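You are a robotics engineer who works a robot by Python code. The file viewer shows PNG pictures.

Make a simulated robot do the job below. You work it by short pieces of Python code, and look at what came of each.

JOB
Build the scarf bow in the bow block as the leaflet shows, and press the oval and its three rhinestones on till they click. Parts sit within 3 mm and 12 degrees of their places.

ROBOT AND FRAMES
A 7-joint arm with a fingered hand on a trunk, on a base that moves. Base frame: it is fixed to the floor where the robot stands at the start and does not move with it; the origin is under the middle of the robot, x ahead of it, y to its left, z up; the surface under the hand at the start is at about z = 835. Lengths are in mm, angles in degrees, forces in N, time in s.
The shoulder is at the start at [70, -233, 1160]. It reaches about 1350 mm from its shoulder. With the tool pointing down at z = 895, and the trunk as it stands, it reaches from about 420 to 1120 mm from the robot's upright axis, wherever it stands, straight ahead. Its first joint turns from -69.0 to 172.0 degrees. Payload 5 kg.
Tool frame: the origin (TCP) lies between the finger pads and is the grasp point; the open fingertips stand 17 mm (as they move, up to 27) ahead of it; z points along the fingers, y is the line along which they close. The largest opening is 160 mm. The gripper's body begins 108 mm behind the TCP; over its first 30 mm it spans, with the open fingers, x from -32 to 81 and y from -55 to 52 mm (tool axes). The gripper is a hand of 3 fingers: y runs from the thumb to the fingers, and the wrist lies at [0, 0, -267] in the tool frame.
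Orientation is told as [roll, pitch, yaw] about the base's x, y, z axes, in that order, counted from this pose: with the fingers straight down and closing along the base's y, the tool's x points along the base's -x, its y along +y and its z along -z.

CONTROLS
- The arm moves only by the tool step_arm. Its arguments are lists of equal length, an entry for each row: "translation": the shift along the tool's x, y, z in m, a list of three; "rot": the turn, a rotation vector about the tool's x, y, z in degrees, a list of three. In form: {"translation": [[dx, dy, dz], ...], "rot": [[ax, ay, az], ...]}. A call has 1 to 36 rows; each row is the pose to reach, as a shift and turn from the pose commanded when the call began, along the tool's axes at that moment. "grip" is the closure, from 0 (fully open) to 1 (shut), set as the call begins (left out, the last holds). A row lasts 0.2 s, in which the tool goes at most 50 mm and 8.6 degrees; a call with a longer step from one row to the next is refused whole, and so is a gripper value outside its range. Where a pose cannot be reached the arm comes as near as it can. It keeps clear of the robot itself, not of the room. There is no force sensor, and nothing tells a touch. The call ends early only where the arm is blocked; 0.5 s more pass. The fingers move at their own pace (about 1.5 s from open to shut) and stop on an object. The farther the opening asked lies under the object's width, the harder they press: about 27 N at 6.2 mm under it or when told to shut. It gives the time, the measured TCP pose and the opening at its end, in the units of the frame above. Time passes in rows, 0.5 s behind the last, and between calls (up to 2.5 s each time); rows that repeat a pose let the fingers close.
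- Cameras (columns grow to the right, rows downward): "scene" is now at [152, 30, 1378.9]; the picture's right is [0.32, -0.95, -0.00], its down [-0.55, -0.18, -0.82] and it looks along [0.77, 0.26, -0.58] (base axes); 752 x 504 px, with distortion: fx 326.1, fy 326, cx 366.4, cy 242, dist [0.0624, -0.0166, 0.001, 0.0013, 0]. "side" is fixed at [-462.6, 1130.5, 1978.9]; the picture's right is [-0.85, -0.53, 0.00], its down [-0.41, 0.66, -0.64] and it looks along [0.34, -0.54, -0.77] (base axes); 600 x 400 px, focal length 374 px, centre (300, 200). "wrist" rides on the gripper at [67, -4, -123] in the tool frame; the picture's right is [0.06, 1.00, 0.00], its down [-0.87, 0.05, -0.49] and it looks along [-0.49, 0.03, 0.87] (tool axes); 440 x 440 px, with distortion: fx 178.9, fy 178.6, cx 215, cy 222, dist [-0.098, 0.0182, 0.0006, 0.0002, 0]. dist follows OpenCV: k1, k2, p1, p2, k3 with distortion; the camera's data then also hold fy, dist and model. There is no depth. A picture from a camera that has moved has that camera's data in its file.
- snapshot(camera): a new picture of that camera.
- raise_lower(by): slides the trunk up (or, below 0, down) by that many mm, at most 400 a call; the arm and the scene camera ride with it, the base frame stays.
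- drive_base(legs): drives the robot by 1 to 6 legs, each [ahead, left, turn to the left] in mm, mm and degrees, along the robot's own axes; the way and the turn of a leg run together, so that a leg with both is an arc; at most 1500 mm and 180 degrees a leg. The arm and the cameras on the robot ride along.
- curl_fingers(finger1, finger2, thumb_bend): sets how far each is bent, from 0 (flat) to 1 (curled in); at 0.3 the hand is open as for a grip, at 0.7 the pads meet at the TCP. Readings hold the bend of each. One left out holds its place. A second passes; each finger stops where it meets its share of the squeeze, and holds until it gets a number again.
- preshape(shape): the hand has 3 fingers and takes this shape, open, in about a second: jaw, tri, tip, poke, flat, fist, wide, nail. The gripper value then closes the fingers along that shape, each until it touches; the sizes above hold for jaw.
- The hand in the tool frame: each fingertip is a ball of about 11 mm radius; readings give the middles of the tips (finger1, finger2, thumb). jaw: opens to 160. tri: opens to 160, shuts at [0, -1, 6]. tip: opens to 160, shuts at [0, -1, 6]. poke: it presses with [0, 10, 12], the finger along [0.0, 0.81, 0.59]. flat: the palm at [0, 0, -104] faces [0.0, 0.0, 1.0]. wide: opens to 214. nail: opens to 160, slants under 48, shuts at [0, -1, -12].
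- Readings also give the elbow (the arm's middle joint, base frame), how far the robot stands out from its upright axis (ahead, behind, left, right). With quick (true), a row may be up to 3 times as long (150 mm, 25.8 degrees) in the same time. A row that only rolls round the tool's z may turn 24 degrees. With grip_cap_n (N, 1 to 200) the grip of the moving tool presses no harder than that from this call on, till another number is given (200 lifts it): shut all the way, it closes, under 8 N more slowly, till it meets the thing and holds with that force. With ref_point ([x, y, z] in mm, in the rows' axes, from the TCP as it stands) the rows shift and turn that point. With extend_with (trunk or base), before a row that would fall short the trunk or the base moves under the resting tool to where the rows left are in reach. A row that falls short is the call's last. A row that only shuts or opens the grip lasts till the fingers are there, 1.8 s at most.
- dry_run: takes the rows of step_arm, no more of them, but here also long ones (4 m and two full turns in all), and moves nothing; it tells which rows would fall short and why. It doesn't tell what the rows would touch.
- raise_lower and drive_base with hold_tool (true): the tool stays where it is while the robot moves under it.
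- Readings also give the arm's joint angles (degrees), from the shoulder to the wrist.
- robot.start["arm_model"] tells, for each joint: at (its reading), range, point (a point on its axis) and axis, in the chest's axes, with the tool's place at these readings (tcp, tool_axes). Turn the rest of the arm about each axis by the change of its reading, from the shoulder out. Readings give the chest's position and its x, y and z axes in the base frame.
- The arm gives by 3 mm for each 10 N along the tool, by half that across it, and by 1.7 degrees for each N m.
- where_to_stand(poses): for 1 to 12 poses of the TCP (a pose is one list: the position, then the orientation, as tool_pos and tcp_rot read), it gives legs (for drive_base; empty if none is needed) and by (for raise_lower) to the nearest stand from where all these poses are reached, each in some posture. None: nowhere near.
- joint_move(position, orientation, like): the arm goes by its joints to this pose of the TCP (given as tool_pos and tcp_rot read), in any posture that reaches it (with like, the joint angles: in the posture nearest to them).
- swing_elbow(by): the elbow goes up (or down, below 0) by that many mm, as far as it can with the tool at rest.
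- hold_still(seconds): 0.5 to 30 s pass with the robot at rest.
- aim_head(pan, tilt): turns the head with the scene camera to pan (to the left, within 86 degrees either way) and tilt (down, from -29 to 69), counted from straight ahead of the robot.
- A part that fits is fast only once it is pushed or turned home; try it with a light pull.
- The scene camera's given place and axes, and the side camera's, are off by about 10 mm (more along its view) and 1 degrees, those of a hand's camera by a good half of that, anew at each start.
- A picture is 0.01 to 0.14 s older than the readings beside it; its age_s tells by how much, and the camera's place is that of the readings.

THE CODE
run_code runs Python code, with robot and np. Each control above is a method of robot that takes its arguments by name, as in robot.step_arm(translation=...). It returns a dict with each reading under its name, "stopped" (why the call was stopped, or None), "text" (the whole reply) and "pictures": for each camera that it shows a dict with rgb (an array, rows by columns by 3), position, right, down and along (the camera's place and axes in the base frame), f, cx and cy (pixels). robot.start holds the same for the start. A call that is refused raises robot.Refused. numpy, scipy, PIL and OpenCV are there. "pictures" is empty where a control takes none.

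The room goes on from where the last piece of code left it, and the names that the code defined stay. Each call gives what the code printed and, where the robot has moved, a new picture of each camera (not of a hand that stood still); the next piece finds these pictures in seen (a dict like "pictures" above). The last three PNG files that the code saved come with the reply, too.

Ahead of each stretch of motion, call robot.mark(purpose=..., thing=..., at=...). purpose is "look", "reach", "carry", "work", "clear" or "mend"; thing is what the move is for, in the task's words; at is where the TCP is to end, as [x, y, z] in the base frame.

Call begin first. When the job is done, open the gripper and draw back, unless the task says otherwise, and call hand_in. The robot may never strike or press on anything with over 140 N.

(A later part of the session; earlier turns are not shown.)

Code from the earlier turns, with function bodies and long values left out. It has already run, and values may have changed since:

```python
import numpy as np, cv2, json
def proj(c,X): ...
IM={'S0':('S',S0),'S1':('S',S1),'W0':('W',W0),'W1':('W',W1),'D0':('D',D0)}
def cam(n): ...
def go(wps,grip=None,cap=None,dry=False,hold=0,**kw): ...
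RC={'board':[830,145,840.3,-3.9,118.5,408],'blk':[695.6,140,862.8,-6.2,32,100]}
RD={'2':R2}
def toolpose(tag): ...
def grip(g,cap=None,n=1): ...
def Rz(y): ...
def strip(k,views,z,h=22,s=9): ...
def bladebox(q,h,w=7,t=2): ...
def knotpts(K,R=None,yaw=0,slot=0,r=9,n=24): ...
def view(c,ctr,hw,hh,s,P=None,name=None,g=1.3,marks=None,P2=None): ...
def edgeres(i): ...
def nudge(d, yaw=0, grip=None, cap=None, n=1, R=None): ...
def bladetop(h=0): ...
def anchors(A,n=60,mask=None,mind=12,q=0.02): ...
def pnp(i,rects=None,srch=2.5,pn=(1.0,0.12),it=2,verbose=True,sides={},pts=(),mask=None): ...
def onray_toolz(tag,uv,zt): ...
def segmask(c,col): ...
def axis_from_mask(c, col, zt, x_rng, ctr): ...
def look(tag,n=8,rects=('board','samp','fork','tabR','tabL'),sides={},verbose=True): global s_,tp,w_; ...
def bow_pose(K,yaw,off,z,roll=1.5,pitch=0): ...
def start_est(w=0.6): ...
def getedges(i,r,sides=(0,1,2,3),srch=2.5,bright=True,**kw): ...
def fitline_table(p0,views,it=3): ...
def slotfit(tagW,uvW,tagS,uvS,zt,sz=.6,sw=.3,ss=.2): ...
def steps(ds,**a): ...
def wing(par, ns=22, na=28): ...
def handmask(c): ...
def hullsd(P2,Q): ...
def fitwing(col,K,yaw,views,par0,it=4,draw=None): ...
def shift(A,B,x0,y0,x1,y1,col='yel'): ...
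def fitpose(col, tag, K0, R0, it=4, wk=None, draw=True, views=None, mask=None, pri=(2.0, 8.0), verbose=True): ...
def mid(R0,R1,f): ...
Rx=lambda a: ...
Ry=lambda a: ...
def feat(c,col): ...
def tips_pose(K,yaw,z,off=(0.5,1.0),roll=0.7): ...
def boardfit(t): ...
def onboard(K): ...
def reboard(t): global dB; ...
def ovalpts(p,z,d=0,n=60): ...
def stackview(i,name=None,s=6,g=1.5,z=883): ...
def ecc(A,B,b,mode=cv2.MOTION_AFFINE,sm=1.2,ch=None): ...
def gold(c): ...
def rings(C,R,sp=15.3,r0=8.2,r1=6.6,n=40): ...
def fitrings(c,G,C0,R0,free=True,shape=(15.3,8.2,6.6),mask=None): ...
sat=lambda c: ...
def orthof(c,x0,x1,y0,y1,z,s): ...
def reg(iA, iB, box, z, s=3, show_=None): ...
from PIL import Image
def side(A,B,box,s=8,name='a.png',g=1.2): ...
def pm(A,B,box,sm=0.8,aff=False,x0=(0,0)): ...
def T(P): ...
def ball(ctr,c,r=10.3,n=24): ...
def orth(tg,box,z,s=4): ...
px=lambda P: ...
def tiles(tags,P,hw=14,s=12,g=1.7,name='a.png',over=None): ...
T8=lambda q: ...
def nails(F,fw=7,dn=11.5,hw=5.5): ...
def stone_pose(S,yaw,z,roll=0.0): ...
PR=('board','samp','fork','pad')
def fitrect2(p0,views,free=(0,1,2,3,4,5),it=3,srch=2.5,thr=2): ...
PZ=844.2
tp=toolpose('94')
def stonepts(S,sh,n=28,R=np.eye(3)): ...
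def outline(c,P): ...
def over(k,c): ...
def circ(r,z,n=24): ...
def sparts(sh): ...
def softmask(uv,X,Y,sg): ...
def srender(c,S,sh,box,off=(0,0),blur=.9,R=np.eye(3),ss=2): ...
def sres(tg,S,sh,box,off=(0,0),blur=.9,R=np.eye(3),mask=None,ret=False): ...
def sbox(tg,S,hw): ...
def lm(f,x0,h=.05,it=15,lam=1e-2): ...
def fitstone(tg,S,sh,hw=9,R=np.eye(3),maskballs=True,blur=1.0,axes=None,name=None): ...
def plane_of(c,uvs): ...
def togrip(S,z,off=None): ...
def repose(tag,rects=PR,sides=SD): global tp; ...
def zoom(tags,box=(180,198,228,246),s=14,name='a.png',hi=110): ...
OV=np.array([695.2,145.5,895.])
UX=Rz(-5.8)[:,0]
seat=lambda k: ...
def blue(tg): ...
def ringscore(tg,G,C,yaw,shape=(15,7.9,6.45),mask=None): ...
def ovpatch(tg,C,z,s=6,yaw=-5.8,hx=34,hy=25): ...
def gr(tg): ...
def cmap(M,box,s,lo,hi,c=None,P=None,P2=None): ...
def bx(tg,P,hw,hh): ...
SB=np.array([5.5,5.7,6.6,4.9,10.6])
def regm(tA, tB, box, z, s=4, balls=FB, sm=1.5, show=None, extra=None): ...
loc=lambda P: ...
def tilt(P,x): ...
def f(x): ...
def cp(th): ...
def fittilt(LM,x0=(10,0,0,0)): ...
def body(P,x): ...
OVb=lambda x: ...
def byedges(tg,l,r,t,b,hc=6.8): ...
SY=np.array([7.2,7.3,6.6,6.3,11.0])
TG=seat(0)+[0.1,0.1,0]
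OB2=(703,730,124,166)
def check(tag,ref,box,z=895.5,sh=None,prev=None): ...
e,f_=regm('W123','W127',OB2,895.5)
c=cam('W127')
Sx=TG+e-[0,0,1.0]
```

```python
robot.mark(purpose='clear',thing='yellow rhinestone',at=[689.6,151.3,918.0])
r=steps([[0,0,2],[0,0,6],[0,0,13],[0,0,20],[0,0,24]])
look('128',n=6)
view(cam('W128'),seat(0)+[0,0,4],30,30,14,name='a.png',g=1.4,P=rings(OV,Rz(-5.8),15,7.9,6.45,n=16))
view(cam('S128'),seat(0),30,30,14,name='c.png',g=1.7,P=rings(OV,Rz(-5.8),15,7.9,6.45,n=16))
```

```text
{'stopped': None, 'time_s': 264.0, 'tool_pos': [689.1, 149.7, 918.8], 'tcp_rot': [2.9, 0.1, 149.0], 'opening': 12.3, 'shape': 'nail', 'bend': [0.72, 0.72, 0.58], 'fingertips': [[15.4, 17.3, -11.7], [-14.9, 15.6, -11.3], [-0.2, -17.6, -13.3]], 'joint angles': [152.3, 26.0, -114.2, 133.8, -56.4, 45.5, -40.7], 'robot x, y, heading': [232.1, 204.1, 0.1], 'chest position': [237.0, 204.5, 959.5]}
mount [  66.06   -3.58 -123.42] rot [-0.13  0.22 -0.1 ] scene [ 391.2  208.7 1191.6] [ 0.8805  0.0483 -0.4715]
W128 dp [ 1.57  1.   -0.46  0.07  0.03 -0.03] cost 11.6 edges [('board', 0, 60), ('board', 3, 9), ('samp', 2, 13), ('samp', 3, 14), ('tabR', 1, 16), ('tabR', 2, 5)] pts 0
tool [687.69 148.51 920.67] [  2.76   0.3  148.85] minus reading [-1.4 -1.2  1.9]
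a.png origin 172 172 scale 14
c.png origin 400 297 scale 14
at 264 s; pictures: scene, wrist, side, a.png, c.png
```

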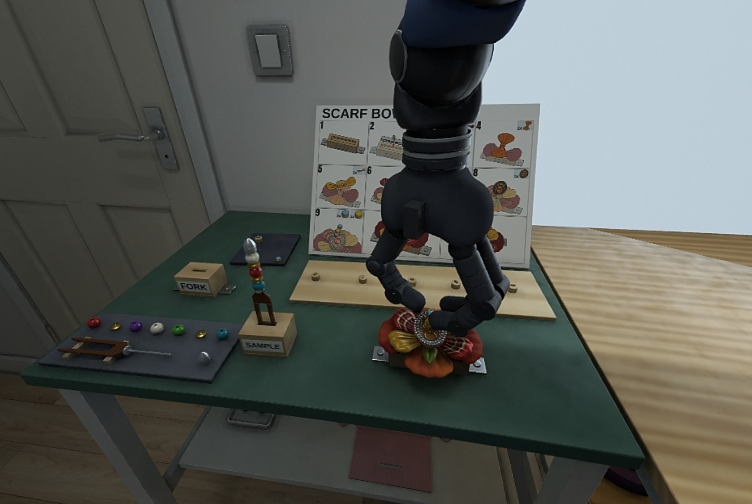

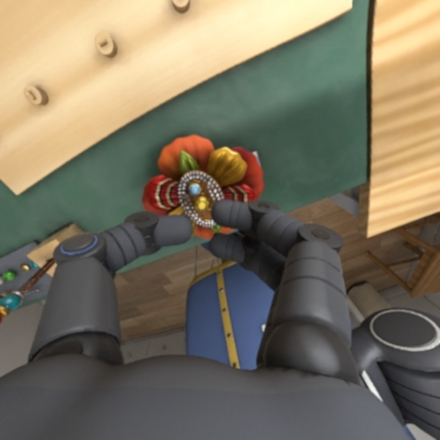

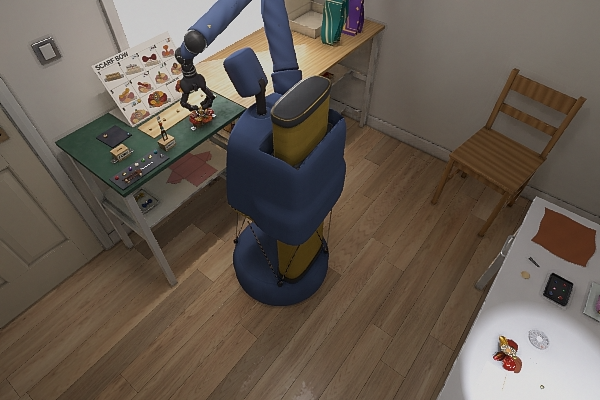

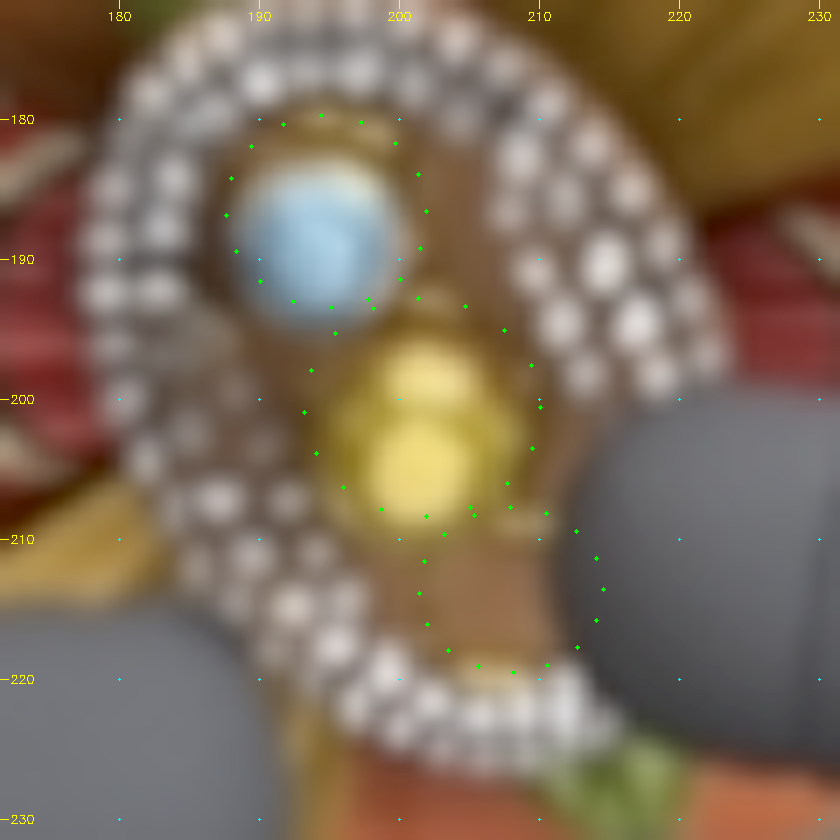

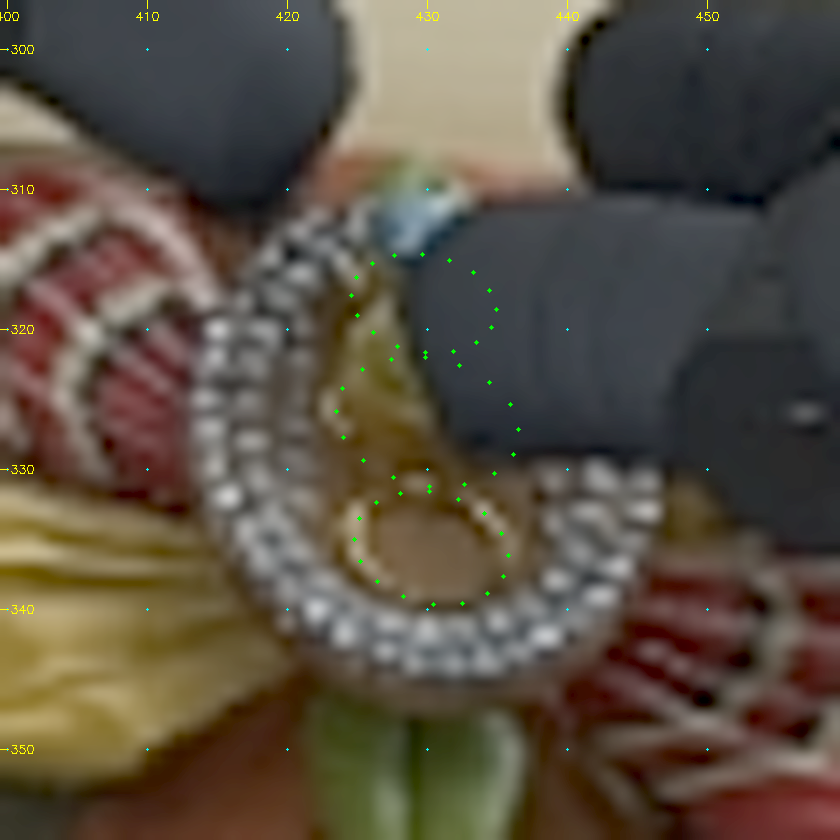

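```python
B1=np.array([913.9,408.2,PZ])
pg,Rg=stone_pose(B1,149,858.5,roll=3.0); print(pg)
wps=[((800,255,935),Rg),((pg[0]-8,pg[1]-12,905),Rg),(pg,Rg)]
r=go(wps,start=tp,v=40,rnd=35,dry=True)
if 'short' not in r['text'] or 'no row' in r['text'].lower() or True:
    print(r['text'])
```

```text
[907.84837975 411.13715955 858.5       ]
13 rows: every row is in reach
fingertips at the last pose, as now bent (base frame): [[913.0, 393.0, 868.0], [888.0, 408.0, 868.0], [918.0, 431.0, 867.0]]
every row is in reach
fingertips at the last pose, as now bent (base frame): [[913.0, 393.0, 868.0], [888.0, 408.0, 868.0], [918.0, 431.0, 867.0]]
at 264 s; pictures: scene, wrist, side
```

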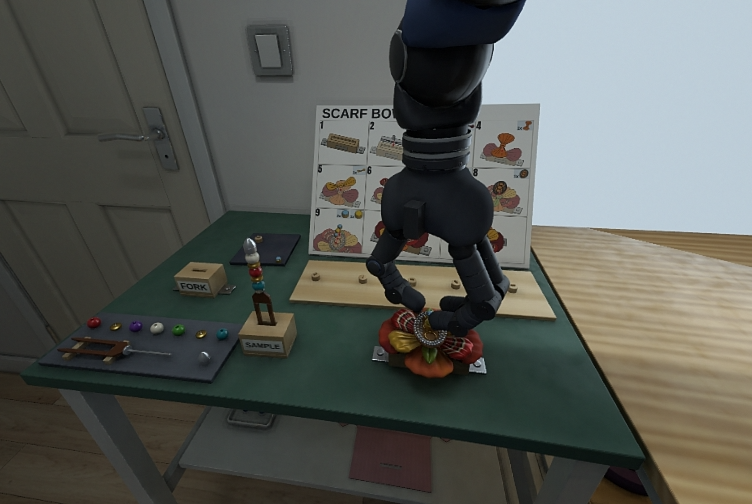

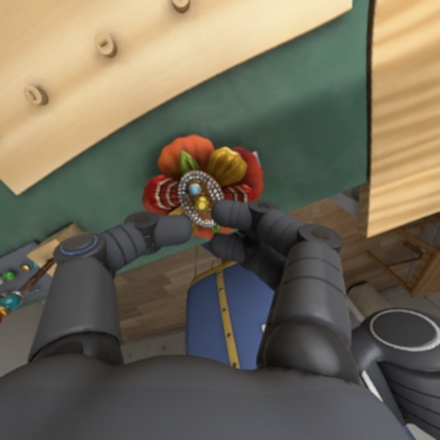

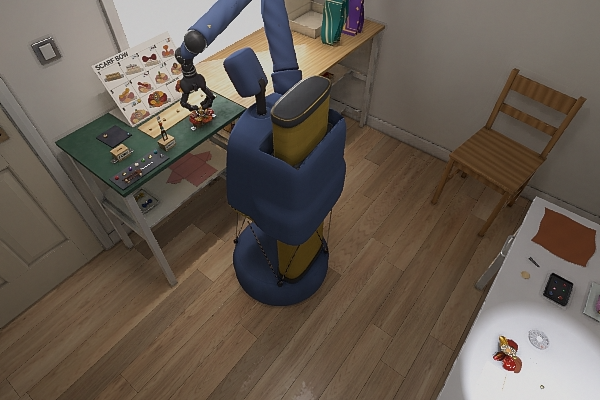

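```python
robot.mark(purpose='reach',thing='blue rhinestone',at=[float(pg[0]),float(pg[1]),843.0])
r=go(wps,start=tp,v=40,rnd=35,grip=0.94)
look('129',n=8,rects=PR)
zoom(['W129'],box=(176,186,226,236),s=16,name='a.png')
view(cam('S129'),seat(0),30,30,14,name='c.png',g=1.7,P=rings(OV,Rz(-5.8),15,7.9,6.45,n=16),P2=np.r_[outline(cam('S129'),seat(0)+[0,0,-1]+np.vstack(sparts(SY))),outline(cam('S129'),seat(1)+[0,0,-1]+np.vstack(sparts(SB)))])
print(proj(cam('W129'),B1+[0,0,6.8]))
```

```text
13 rows
{'stopped': None, 'time_s': 267.0, 'tool_pos': [908.1, 415.2, 856.1], 'tcp_rot': [3.3, -0.2, 149.4], 'opening': 10.9, 'shape': 'nail', 'bend': [0.72, 0.72, 0.59], 'fingertips': [[14.8, 16.5, -11.5], [-15.4, 15.3, -11.4], [-0.5, -16.5, -12.7]], 'joint angles': [136.8, -5.2, -120.7, 92.7, -55.2, 47.0, -51.3], 'robot x, y, heading': [232.1, 204.1, 0.1], 'chest position': [237.5, 205.3, 957.8]}
mount [  65.6    -3.82 -123.75] rot [-0.11  0.1   0.01] scene [ 393.   211.3 1191.3] [ 0.8798  0.0473 -0.4729]
W129 dp [ 0.47 -0.01  0.24  0.11  0.19 -0.12] cost 28.3 edges [('board', 0, 17), ('board', 2, 21), ('board', 3, 16), ('fork', 0, 20), ('fork', 1, 12), ('fork', 2, 22), ('fork', 3, 12), ('pad', 0, 7), ('pad', 1, 32), ('pad', 2, 55), ('pad', 3, 52)] pts 0
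tool [907.11 414.52 857.16] [3.3000e+00 1.0000e-02 1.4957e+02] minus reading [-1.  -0.7  1.1]
c.png origin 402 297 scale 14
[205.28905089 208.75565897]
at 267 s; pictures: scene, wrist, side, a.png, c.png
```

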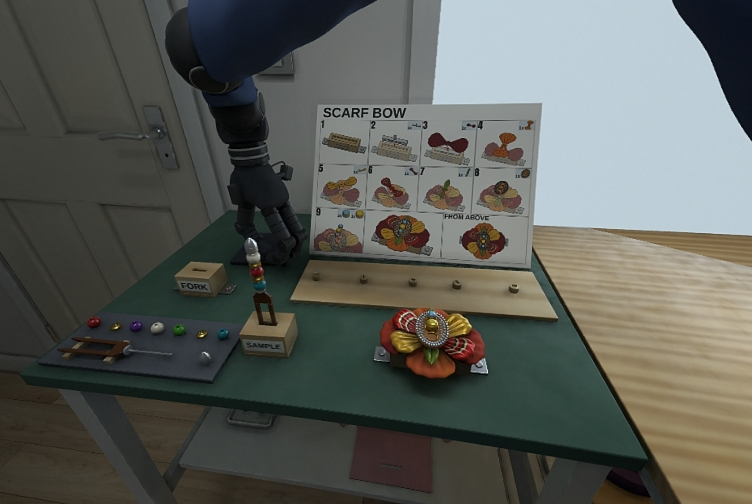

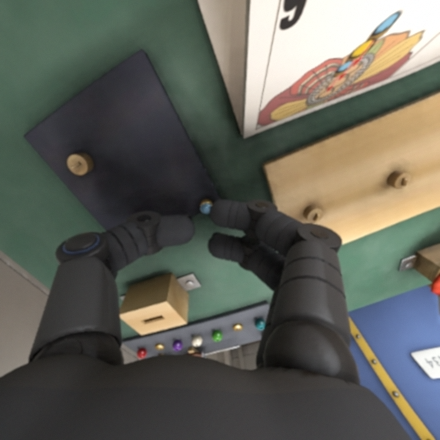

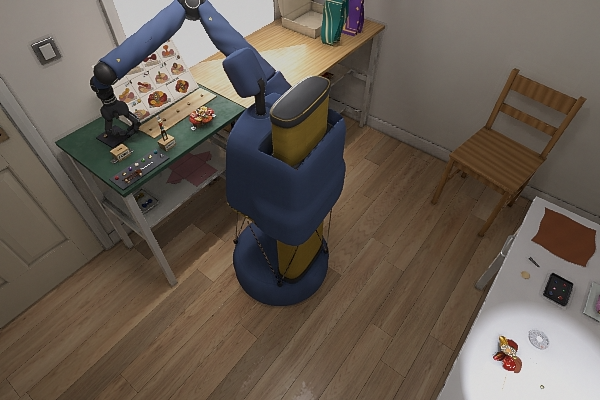

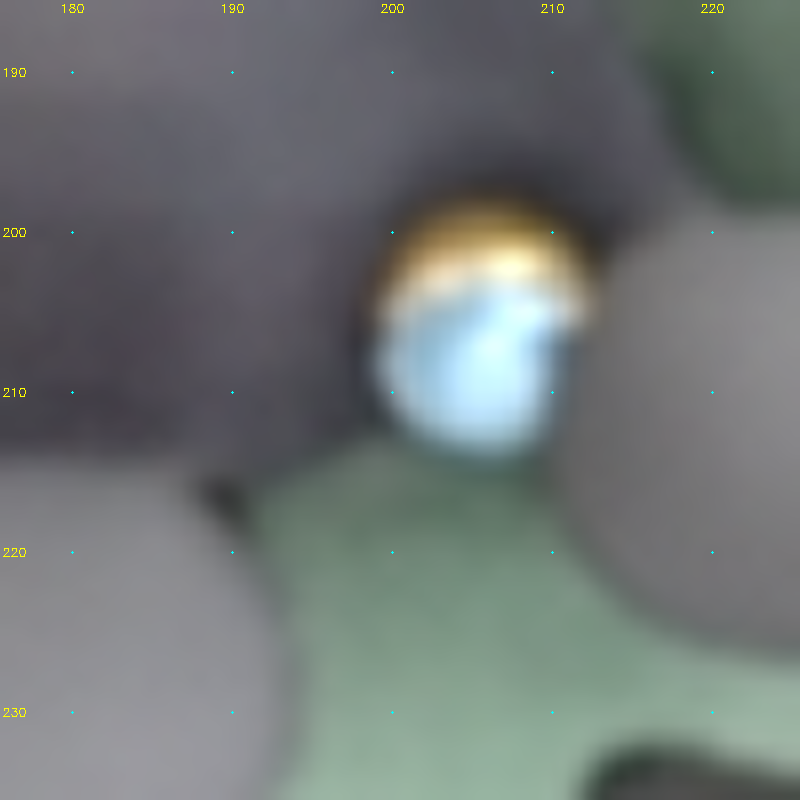

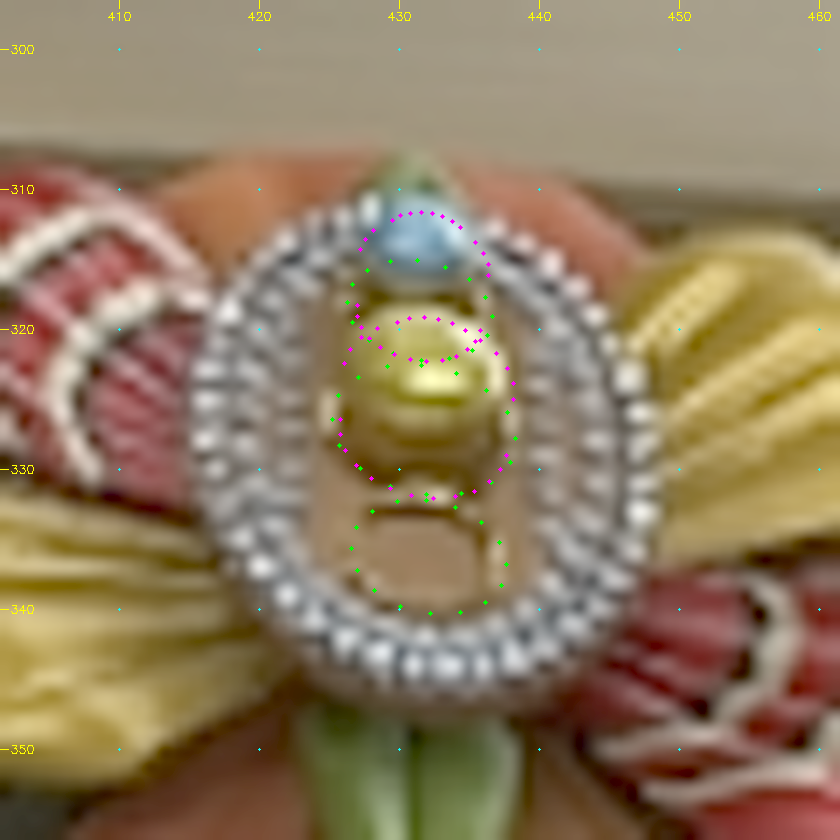

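```python
S=byedges('129',198.3,212.9,197.6,214.3)
print(togrip(S,845.6), togrip(S,845.6,off=np.array([7.2,-0.6,0])))
zoom(['W101','W102','W103','W104','W105'],box=(180,194,226,240),s=8,name='a.png')
for t in ['101','102','103','104','105','118','119','120','121']:
    print(t,np.round(toolpose(t)[0],2))
```

```text
r across 6.10 along 6.29 [914.67 407.49 844.2 ] in tool [10.07  1.88  6.28]
[  1.28318452  -4.48216077 -11.55532904] [  0.85206725  -4.22890618 -11.55532904]
101 [1002.16  441.45  857.03]
102 [1003.63  441.76  845.79]
103 [1004.15  441.18  843.18]
104 [1003.53  440.81  843.11]
105 [1003.22  440.74  842.65]
118 [915.79 480.38 861.09]
119 [916.23 481.17 845.07]
120 [915.8  479.76 843.52]
121 [917.   479.61 842.21]
at 267 s; pictures: a.png
```

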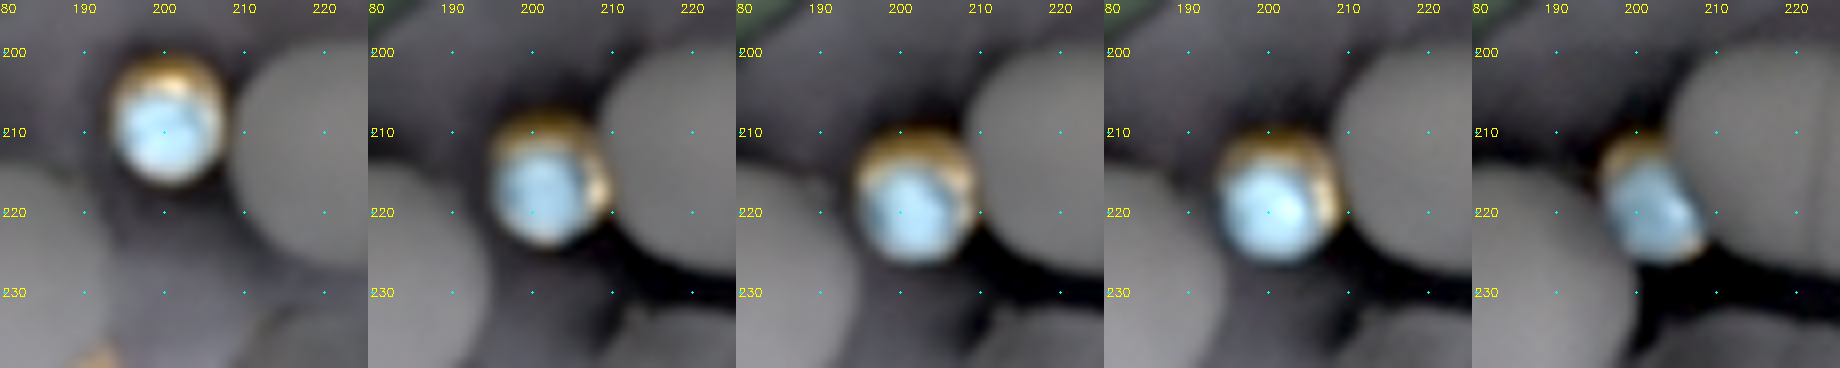

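```python
r=steps([[0.6,-2.6,-1.5],[0.8,-3.3,-6],[0.8,-3.3,-9.8],[0.8,-3.3,-11.2]])
look('130',n=8,rects=PR)
zoom(['W102','W130'],box=(180,194,226,240),s=14,name='a.png')
print(proj(cam('W130'),S+[0,0,6.8]))
```

```text
{'stopped': None, 'time_s': 268.1, 'tool_pos': [910.4, 412.4, 843.7], 'tcp_rot': [3.3, -0.2, 149.4], 'opening': 10.9, 'shape': 'nail', 'bend': [0.72, 0.72, 0.59], 'fingertips': [[14.8, 16.5, -11.5], [-15.4, 15.3, -11.4], [-0.5, -16.5, -12.7]], 'joint angles': [136.0, -4.9, -120.8, 93.5, -54.8, 45.7, -51.0], 'robot x, y, heading': [232.1, 204.1, 0.1], 'chest position': [237.5, 205.3, 957.8]}
mount [  65.61   -3.02 -123.51] rot [-0.14  0.16  0.  ] scene [ 393.   211.3 1191.3] [ 0.8798  0.0472 -0.4729]
W130 dp [ 1.55  0.79  0.48  0.05  0.18 -0.13] cost 45.0 edges [('board', 0, 16), ('board', 2, 20), ('board', 3, 12), ('fork', 0, 21), ('fork', 1, 12), ('fork', 2, 20), ('fork', 3, 8), ('pad', 1, 34), ('pad', 2, 57), ('pad', 3, 42)] pts 0
tool [907.84 410.62 844.83] [ 3.2400e+00 -2.0000e-02  1.4954e+02] minus reading [-2.6 -1.8  1.1]
[201.93577144 217.3658717 ]
at 268 s; pictures: scene, wrist, side, a.png
```

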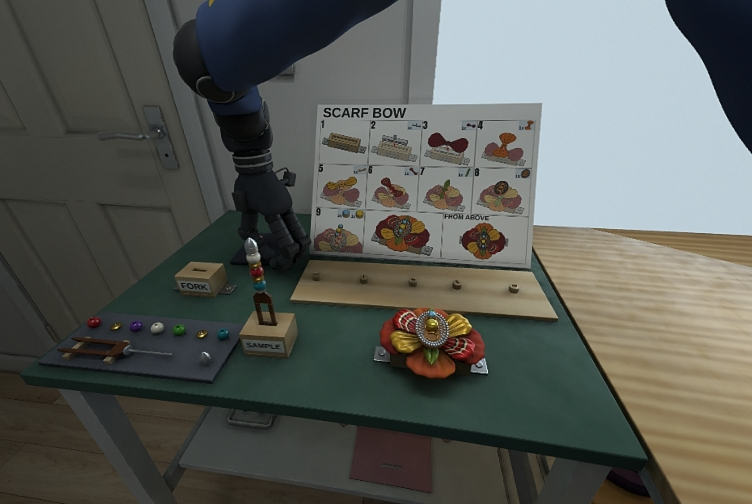

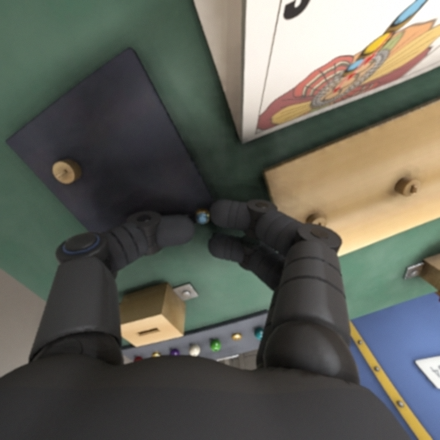

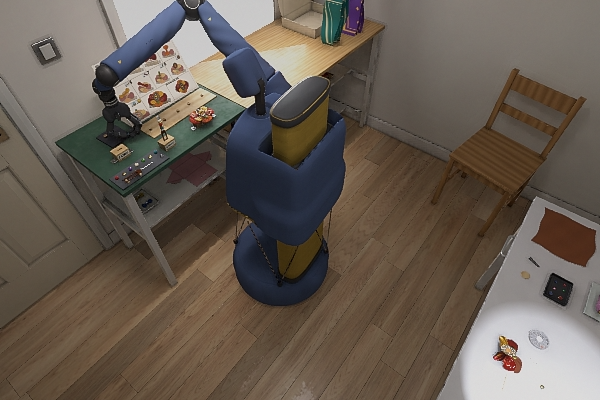

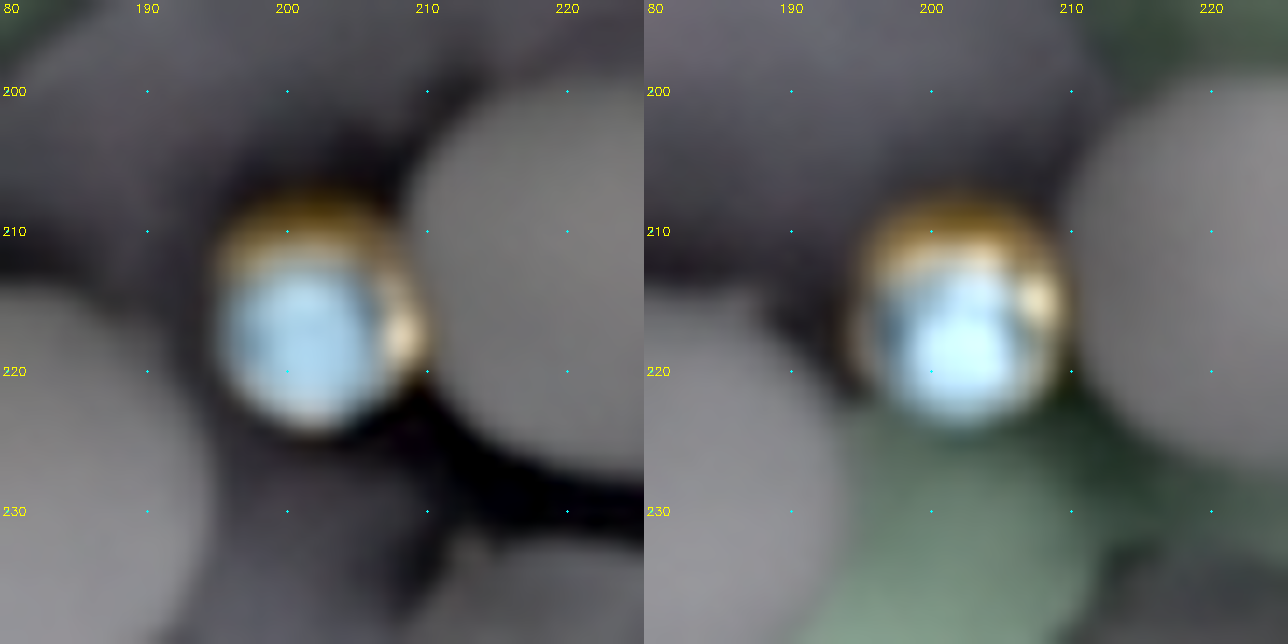

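```python
S2=byedges('130',194.0,209.8,207.2,223.8)
print(togrip(S2,843.3,off=np.array([7.0,-0.6,0])))
byedges('104',193.7,209.5,209,226.5); byedges('102',194.6,210.2,206.8,224.6)
p,R=tp
for q in RD['130']['fingertips']: print(np.round(p+R@np.array(q),1))
print(np.round(p+nails(RD['130']['fingertips'])@R.T,1))
c=RC['pad']; cs=np.array([[sx*c[4]/2,sy*c[5]/2,0] for sx in(-1,1) for sy in (-1,1)])@Rz(c[3]).T+c[:3]; print(cs)
```

```text
r across 6.17 along 5.74 [914.55 407.58 844.2 ] in tool [ 7.33 -0.44 -6.21]
[ 0.19185723 -0.31924191 -1.53091293]
r across 6.13 along 6.09 [1008.6   436.99  844.2 ] in tool [ 6.19 -0.55 -8.  ]
r across 6.14 along 6.35 [1008.58  437.27  844.2 ] in tool [ 6.62 -0.09 -5.3 ]
[912.6 389.5 857.2]
[887.1 405.8 857.1]
[916.1 425.7 856.6]
[[911.  397.7 845.4]
 [913.4 396.3 845.4]
 [915.8 394.9 845.4]
 [918.2 393.5 845.4]
 [920.5 392.2 845.4]
 [885.6 414.1 845.2]
 [888.  412.7 845.2]
 [890.4 411.3 845.2]
 [892.7 409.9 845.2]
 [895.1 408.5 845.2]
 [907.5 421.9 845.5]
 [909.9 420.5 845.5]
 [912.2 419.1 845.5]
 [914.6 417.7 845.5]
 [917.  416.3 845.5]]
[[ 908.33093927  393.89192561  844.2       ]
 [ 912.55743705  503.9107727   844.2       ]
 [1028.14256295  389.2892273   844.2       ]
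 [1032.36906073  499.30807439  844.2       ]]
at 268 s; pictures: none, as the robot has not moved
```

```python
r=steps([[0.1,-0.1,-1.8],[0.1,-0.1,-2.8]])
look('131',n=8,rects=PR)
zoom(['W104','W131'],box=(180,194,226,240),s=14,name='a.png')
```

```text
{'stopped': None, 'time_s': 268.6, 'tool_pos': [908.8, 412.7, 840.4], 'tcp_rot': [3.2, -0.2, 149.4], 'opening': 11.0, 'shape': 'nail', 'bend': [0.72, 0.72, 0.59], 'fingertips': [[14.8, 16.5, -11.5], [-15.4, 15.3, -11.4], [0.3, -16.6, -14.1]], 'joint angles': [135.8, -4.9, -120.8, 93.5, -54.8, 45.5, -50.8], 'robot x, y, heading': [232.1, 204.1, 0.1], 'chest position': [237.4, 205.3, 957.8]}
mount [  66.7    -2.84 -125.59] rot [-0.12  0.09  0.07] scene [ 392.8  211.2 1191.3] [ 0.8799  0.0472 -0.4728]
W131 dp [ 0.43  0.58  0.57  0.12  0.15 -0.03] cost 44.8 edges [('board', 0, 16), ('board', 2, 19), ('board', 3, 11), ('fork', 0, 21), ('fork', 1, 12), ('fork', 2, 20), ('fork', 3, 8), ('pad', 1, 34), ('pad', 2, 54), ('pad', 3, 42)] pts 0
tool [907.82 411.1  843.32] [3.1800e+00 3.0000e-02 1.4953e+02] minus reading [-1.  -1.6  2.9]
at 269 s; pictures: scene, wrist, side, a.png
```

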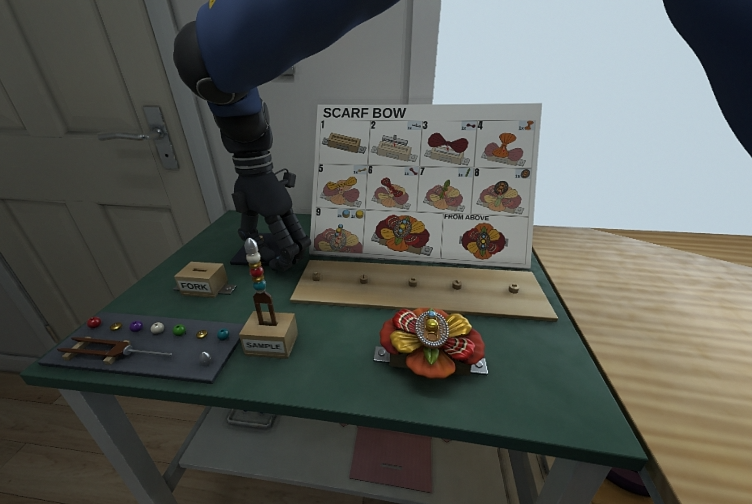

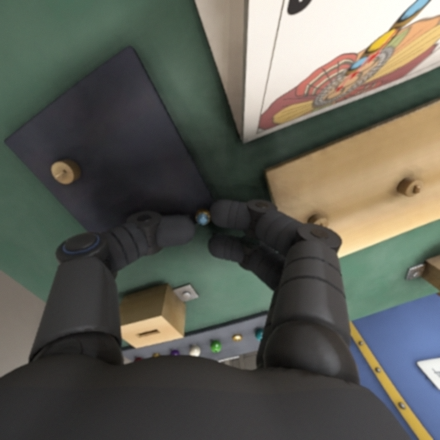

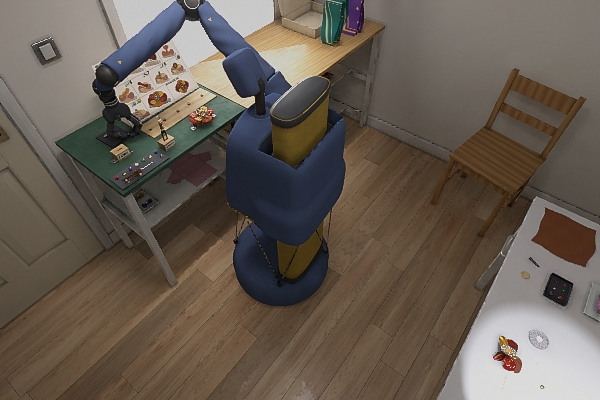

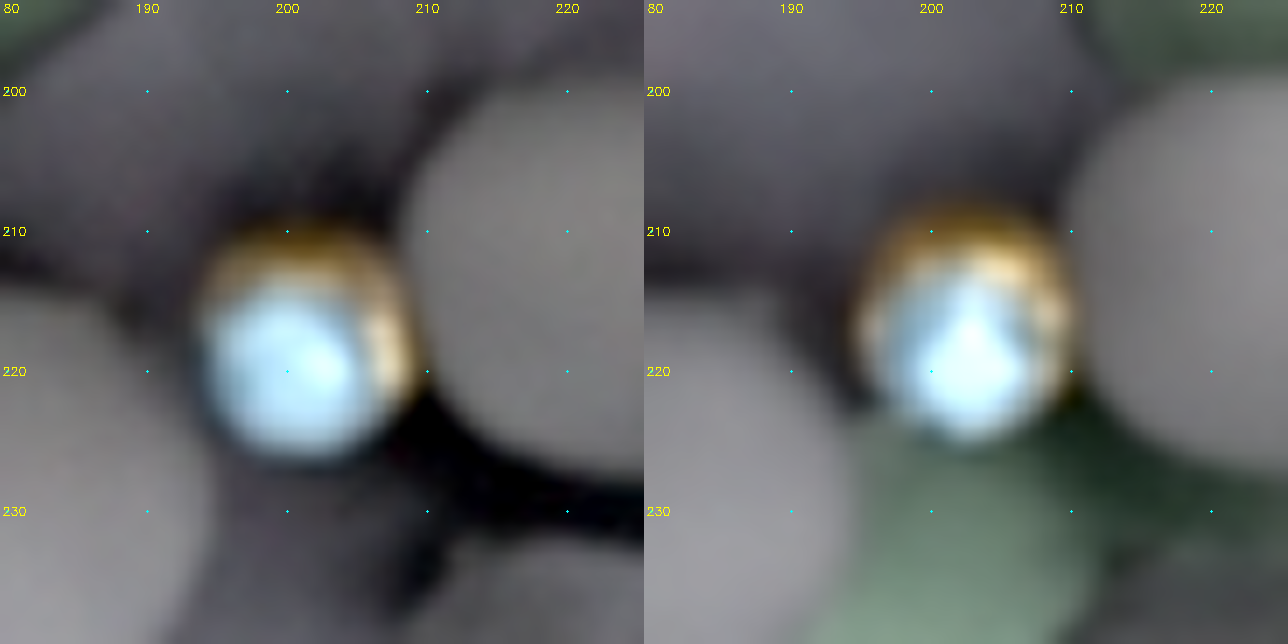

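```python
S3=byedges('131',194.2,210.4,207.9,225.0)
r=grip(1.0,4)
look('132',n=6,rects=PR)
zoom(['W105','W132'],box=(180,194,226,240),s=14,name='a.png')
```

```text
r across 6.27 along 5.90 [914.33 407.82 844.2 ] in tool [ 7.28 -0.04 -7.69]
{'stopped': None, 'time_s': 269.5, 'tool_pos': [908.7, 412.7, 840.3], 'tcp_rot': [3.2, -0.2, 149.4], 'opening': 2.7, 'shape': 'nail', 'bend': [0.73, 0.75, 0.85], 'fingertips': [[14.8, 13.2, -10.6], [-15.1, 9.4, -12.5], [-0.1, -12.6, -14.4]], 'joint angles': [135.8, -4.9, -120.8, 93.6, -54.8, 45.4, -50.8], 'robot x, y, heading': [232.1, 204.1, 0.1], 'chest position': [237.3, 205.3, 957.8]}
mount [  66.79   -2.89 -125.59] rot [-0.12  0.1   0.09] scene [ 392.7  211.2 1191.3] [ 0.8799  0.0472 -0.4728]
W132 dp [ 0.56  0.64  0.6   0.11  0.16 -0.06] cost 38.1 edges [('board', 0, 16), ('board', 2, 19), ('board', 3, 12), ('fork', 0, 21), ('fork', 1, 12), ('fork', 2, 19), ('fork', 3, 8), ('pad', 1, 34), ('pad', 2, 58), ('pad', 3, 41)] pts 0
tool [907.69 411.03 843.23] [3.1500e+00 2.0000e-02 1.4957e+02] minus reading [-1.  -1.7  2.9]
at 270 s; pictures: scene, wrist, side, a.png
```

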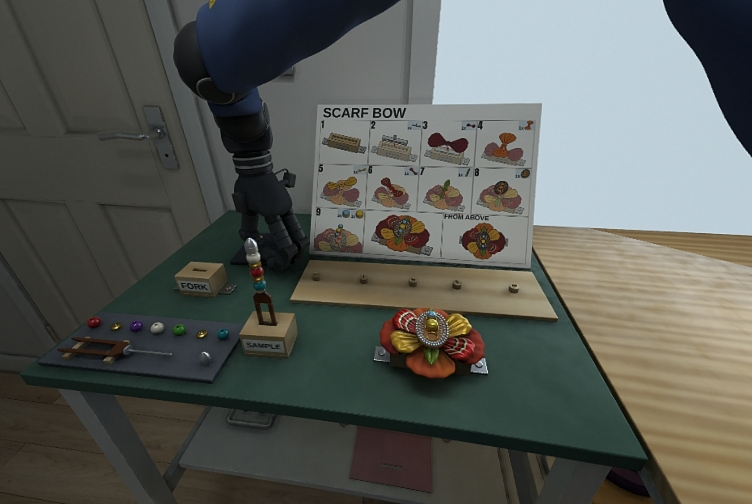

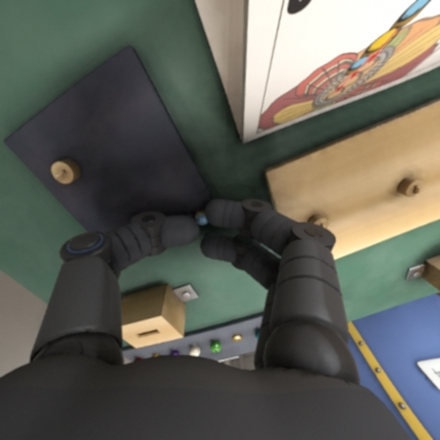

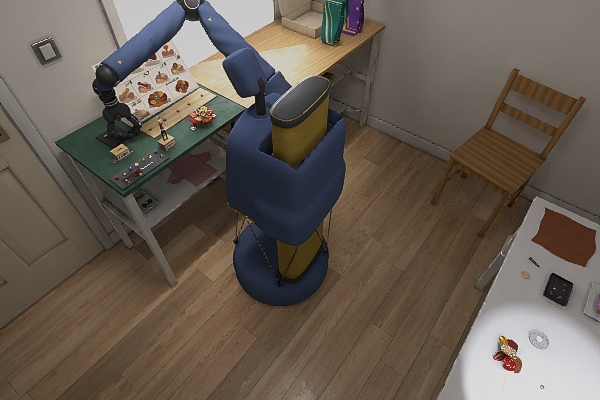

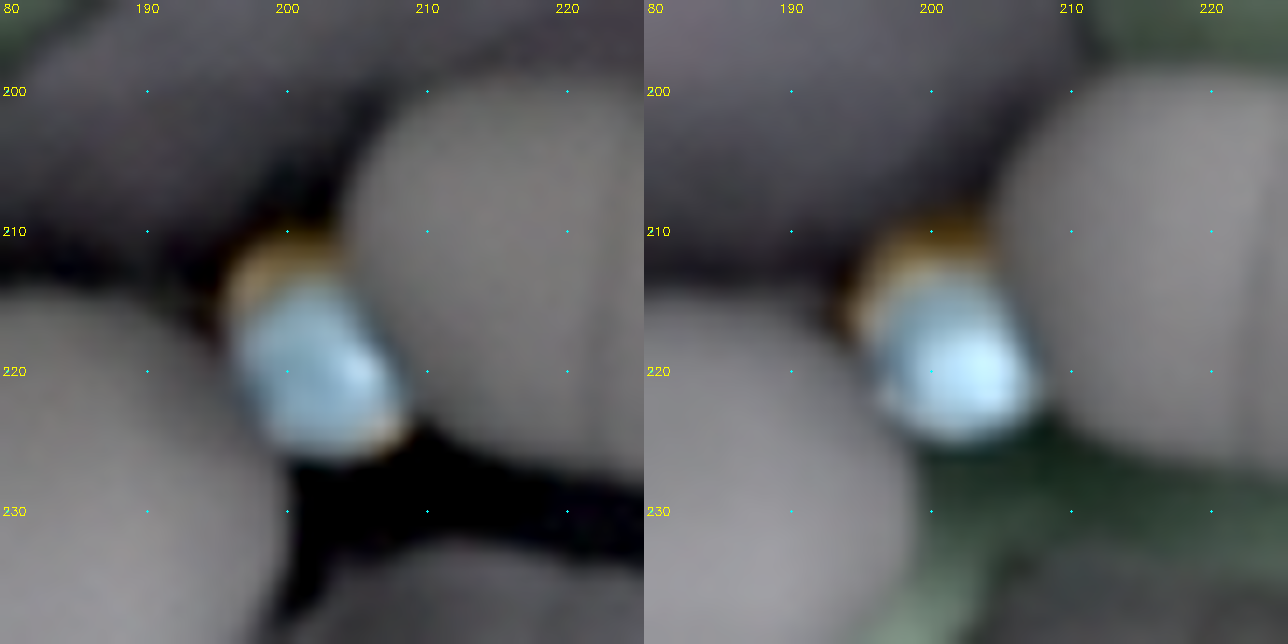

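```python
TG=seat(-1)
robot.mark(purpose='carry',thing='blue rhinestone',at=[675.0,152.0,894.5])
S4=byedges('132',193.5,209.3,208.2,225.3)
rs0=tp[1].T@(S4-tp[0]); print(rs0)
r=steps([[0,0,2],[0,0,5],[0,0,7]])
look('133',n=6,rects=PR)
zoom(['W106','W132','W133'],box=(184,198,220,234),s=14,name='a.png')
```

```text
r across 6.12 along 5.90 [914.34 408.47 844.2 ] in tool [ 7.04 -0.73 -7.82]
[ 7.03628566 -1.10286276 -1.02536174]
{'stopped': None, 'time_s': 270.4, 'tool_pos': [908.8, 411.4, 847.4], 'tcp_rot': [3.3, -0.2, 149.4], 'opening': 1.4, 'shape': 'nail', 'bend': [0.73, 0.75, 0.85], 'fingertips': [[14.8, 13.2, -10.6], [-15.3, 7.6, -12.6], [-0.6, -13.1, -13.2]], 'joint angles': [136.2, -4.8, -120.7, 93.4, -55.0, 46.0, -51.1], 'robot x, y, heading': [232.1, 204.1, 0.1], 'chest position': [237.5, 205.3, 957.8]}
mount [  66.15   -3.13 -123.02] rot [-0.11  0.13  0.06] scene [ 392.9  211.2 1191.3] [ 0.8798  0.0472 -0.4729]
W133 dp [ 0.59  1.22 -0.69  0.09  0.15 -0.1 ] cost 42.2 edges [('board', 0, 19), ('board', 2, 20), ('board', 3, 15), ('fork', 0, 20), ('fork', 1, 12), ('fork', 2, 20), ('fork', 3, 8), ('pad', 1, 37), ('pad', 2, 60), ('pad', 3, 43)] pts 0
tool [907.4  410.24 849.19] [ 3.2300e+00 -2.0000e-02  1.4956e+02] minus reading [-1.4 -1.2  1.8]
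at 270 s; pictures: scene, wrist, side, a.png
```

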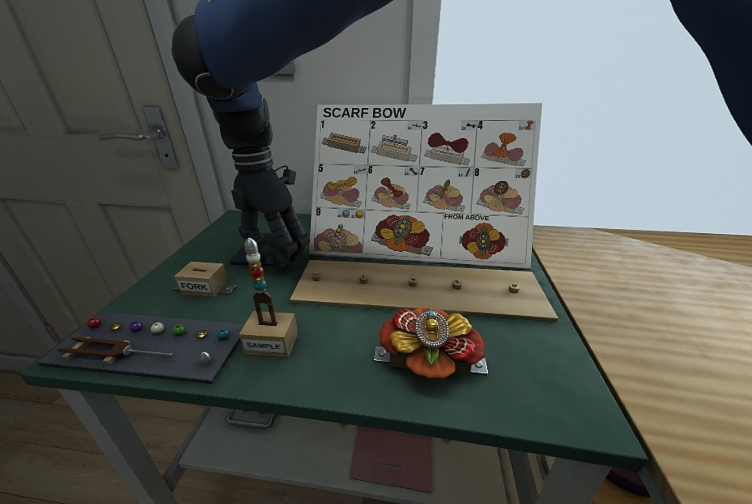

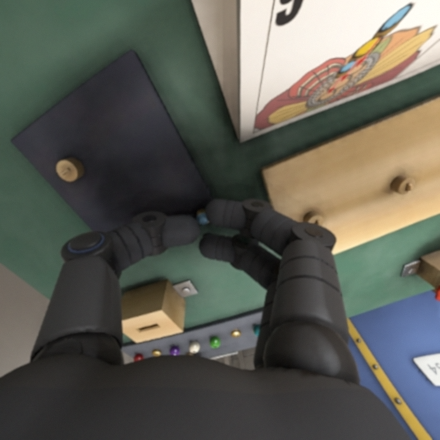

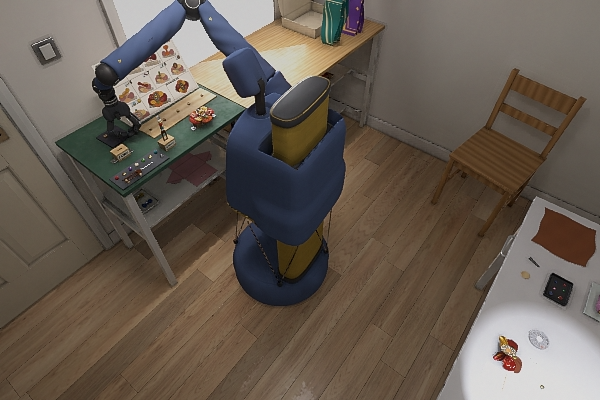

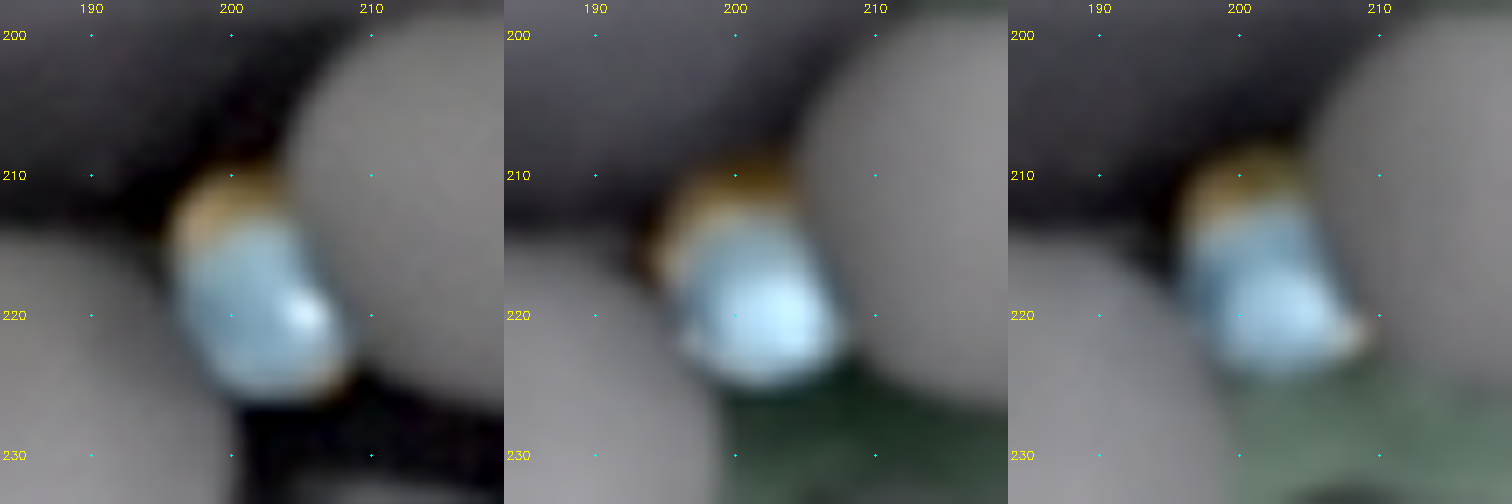

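```python
def inhand(tg,l,r,t,b,tz=-0.6,hc=6.8):
    global PZ
    p,R=toolpose(tg); old=PZ; PZ=(p+R@np.array([7.2,-0.3,tz]))[2]
    try: S=byedges(tg,l,r,t,b,hc)
    finally: PZ=old
    return R.T@(S-p)
print(inhand('106',194.6,210.2,209,226.3)); print(inhand('133',194.9,210.7,207.6,224.6))
rs=inhand('133',194.9,210.7,207.6,224.6)
ims=[]
for tg,rr in(('106',inhand('106',194.6,210.2,209,226.3)),('133',rs)):
    p,R=toolpose(tg); Sn=p+R@rr
    ims.append(np.array(view(cam('W'+tg),p+R@np.array([7.2,0,-5]),18,18,20,g=2.2,P=np.vstack([Sn+P for P in sparts(SB)[:2]]))))
Image.fromarray(np.hstack(ims)).save('a.png')
view(cam('S133'),T(rs),18,18,20,name='b.png',g=2.2,P=outline(cam('S133'),T(rs)+np.vstack(sparts(SB))))
view(cam('S107'),seat(1)+[0,0,12],22,22,20,name='c.png',g=2.0)
```

```text
r across 6.08 along 6.04 [1007.3   436.79  848.78] in tool [ 5.97  0.04 -7.38]
[ 6.04958202 -0.26996811 -0.58552841]
r across 6.13 along 5.86 [913.87 406.54 849.77] in tool [ 7.44  0.33 -7.38]
[ 7.44420265 -0.05556579 -0.58630362]
r across 6.13 along 5.86 [913.87 406.54 849.77] in tool [ 7.44  0.33 -7.38]
r across 6.08 along 6.04 [1007.3   436.79  848.78] in tool [ 5.97  0.04 -7.38]
None origin 185 199 scale 20
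None origin 185 199 scale 20
b.png origin 260 241 scale 20
c.png origin 408 289 scale 20
at 270 s; pictures: a.png, b.png, c.png
```

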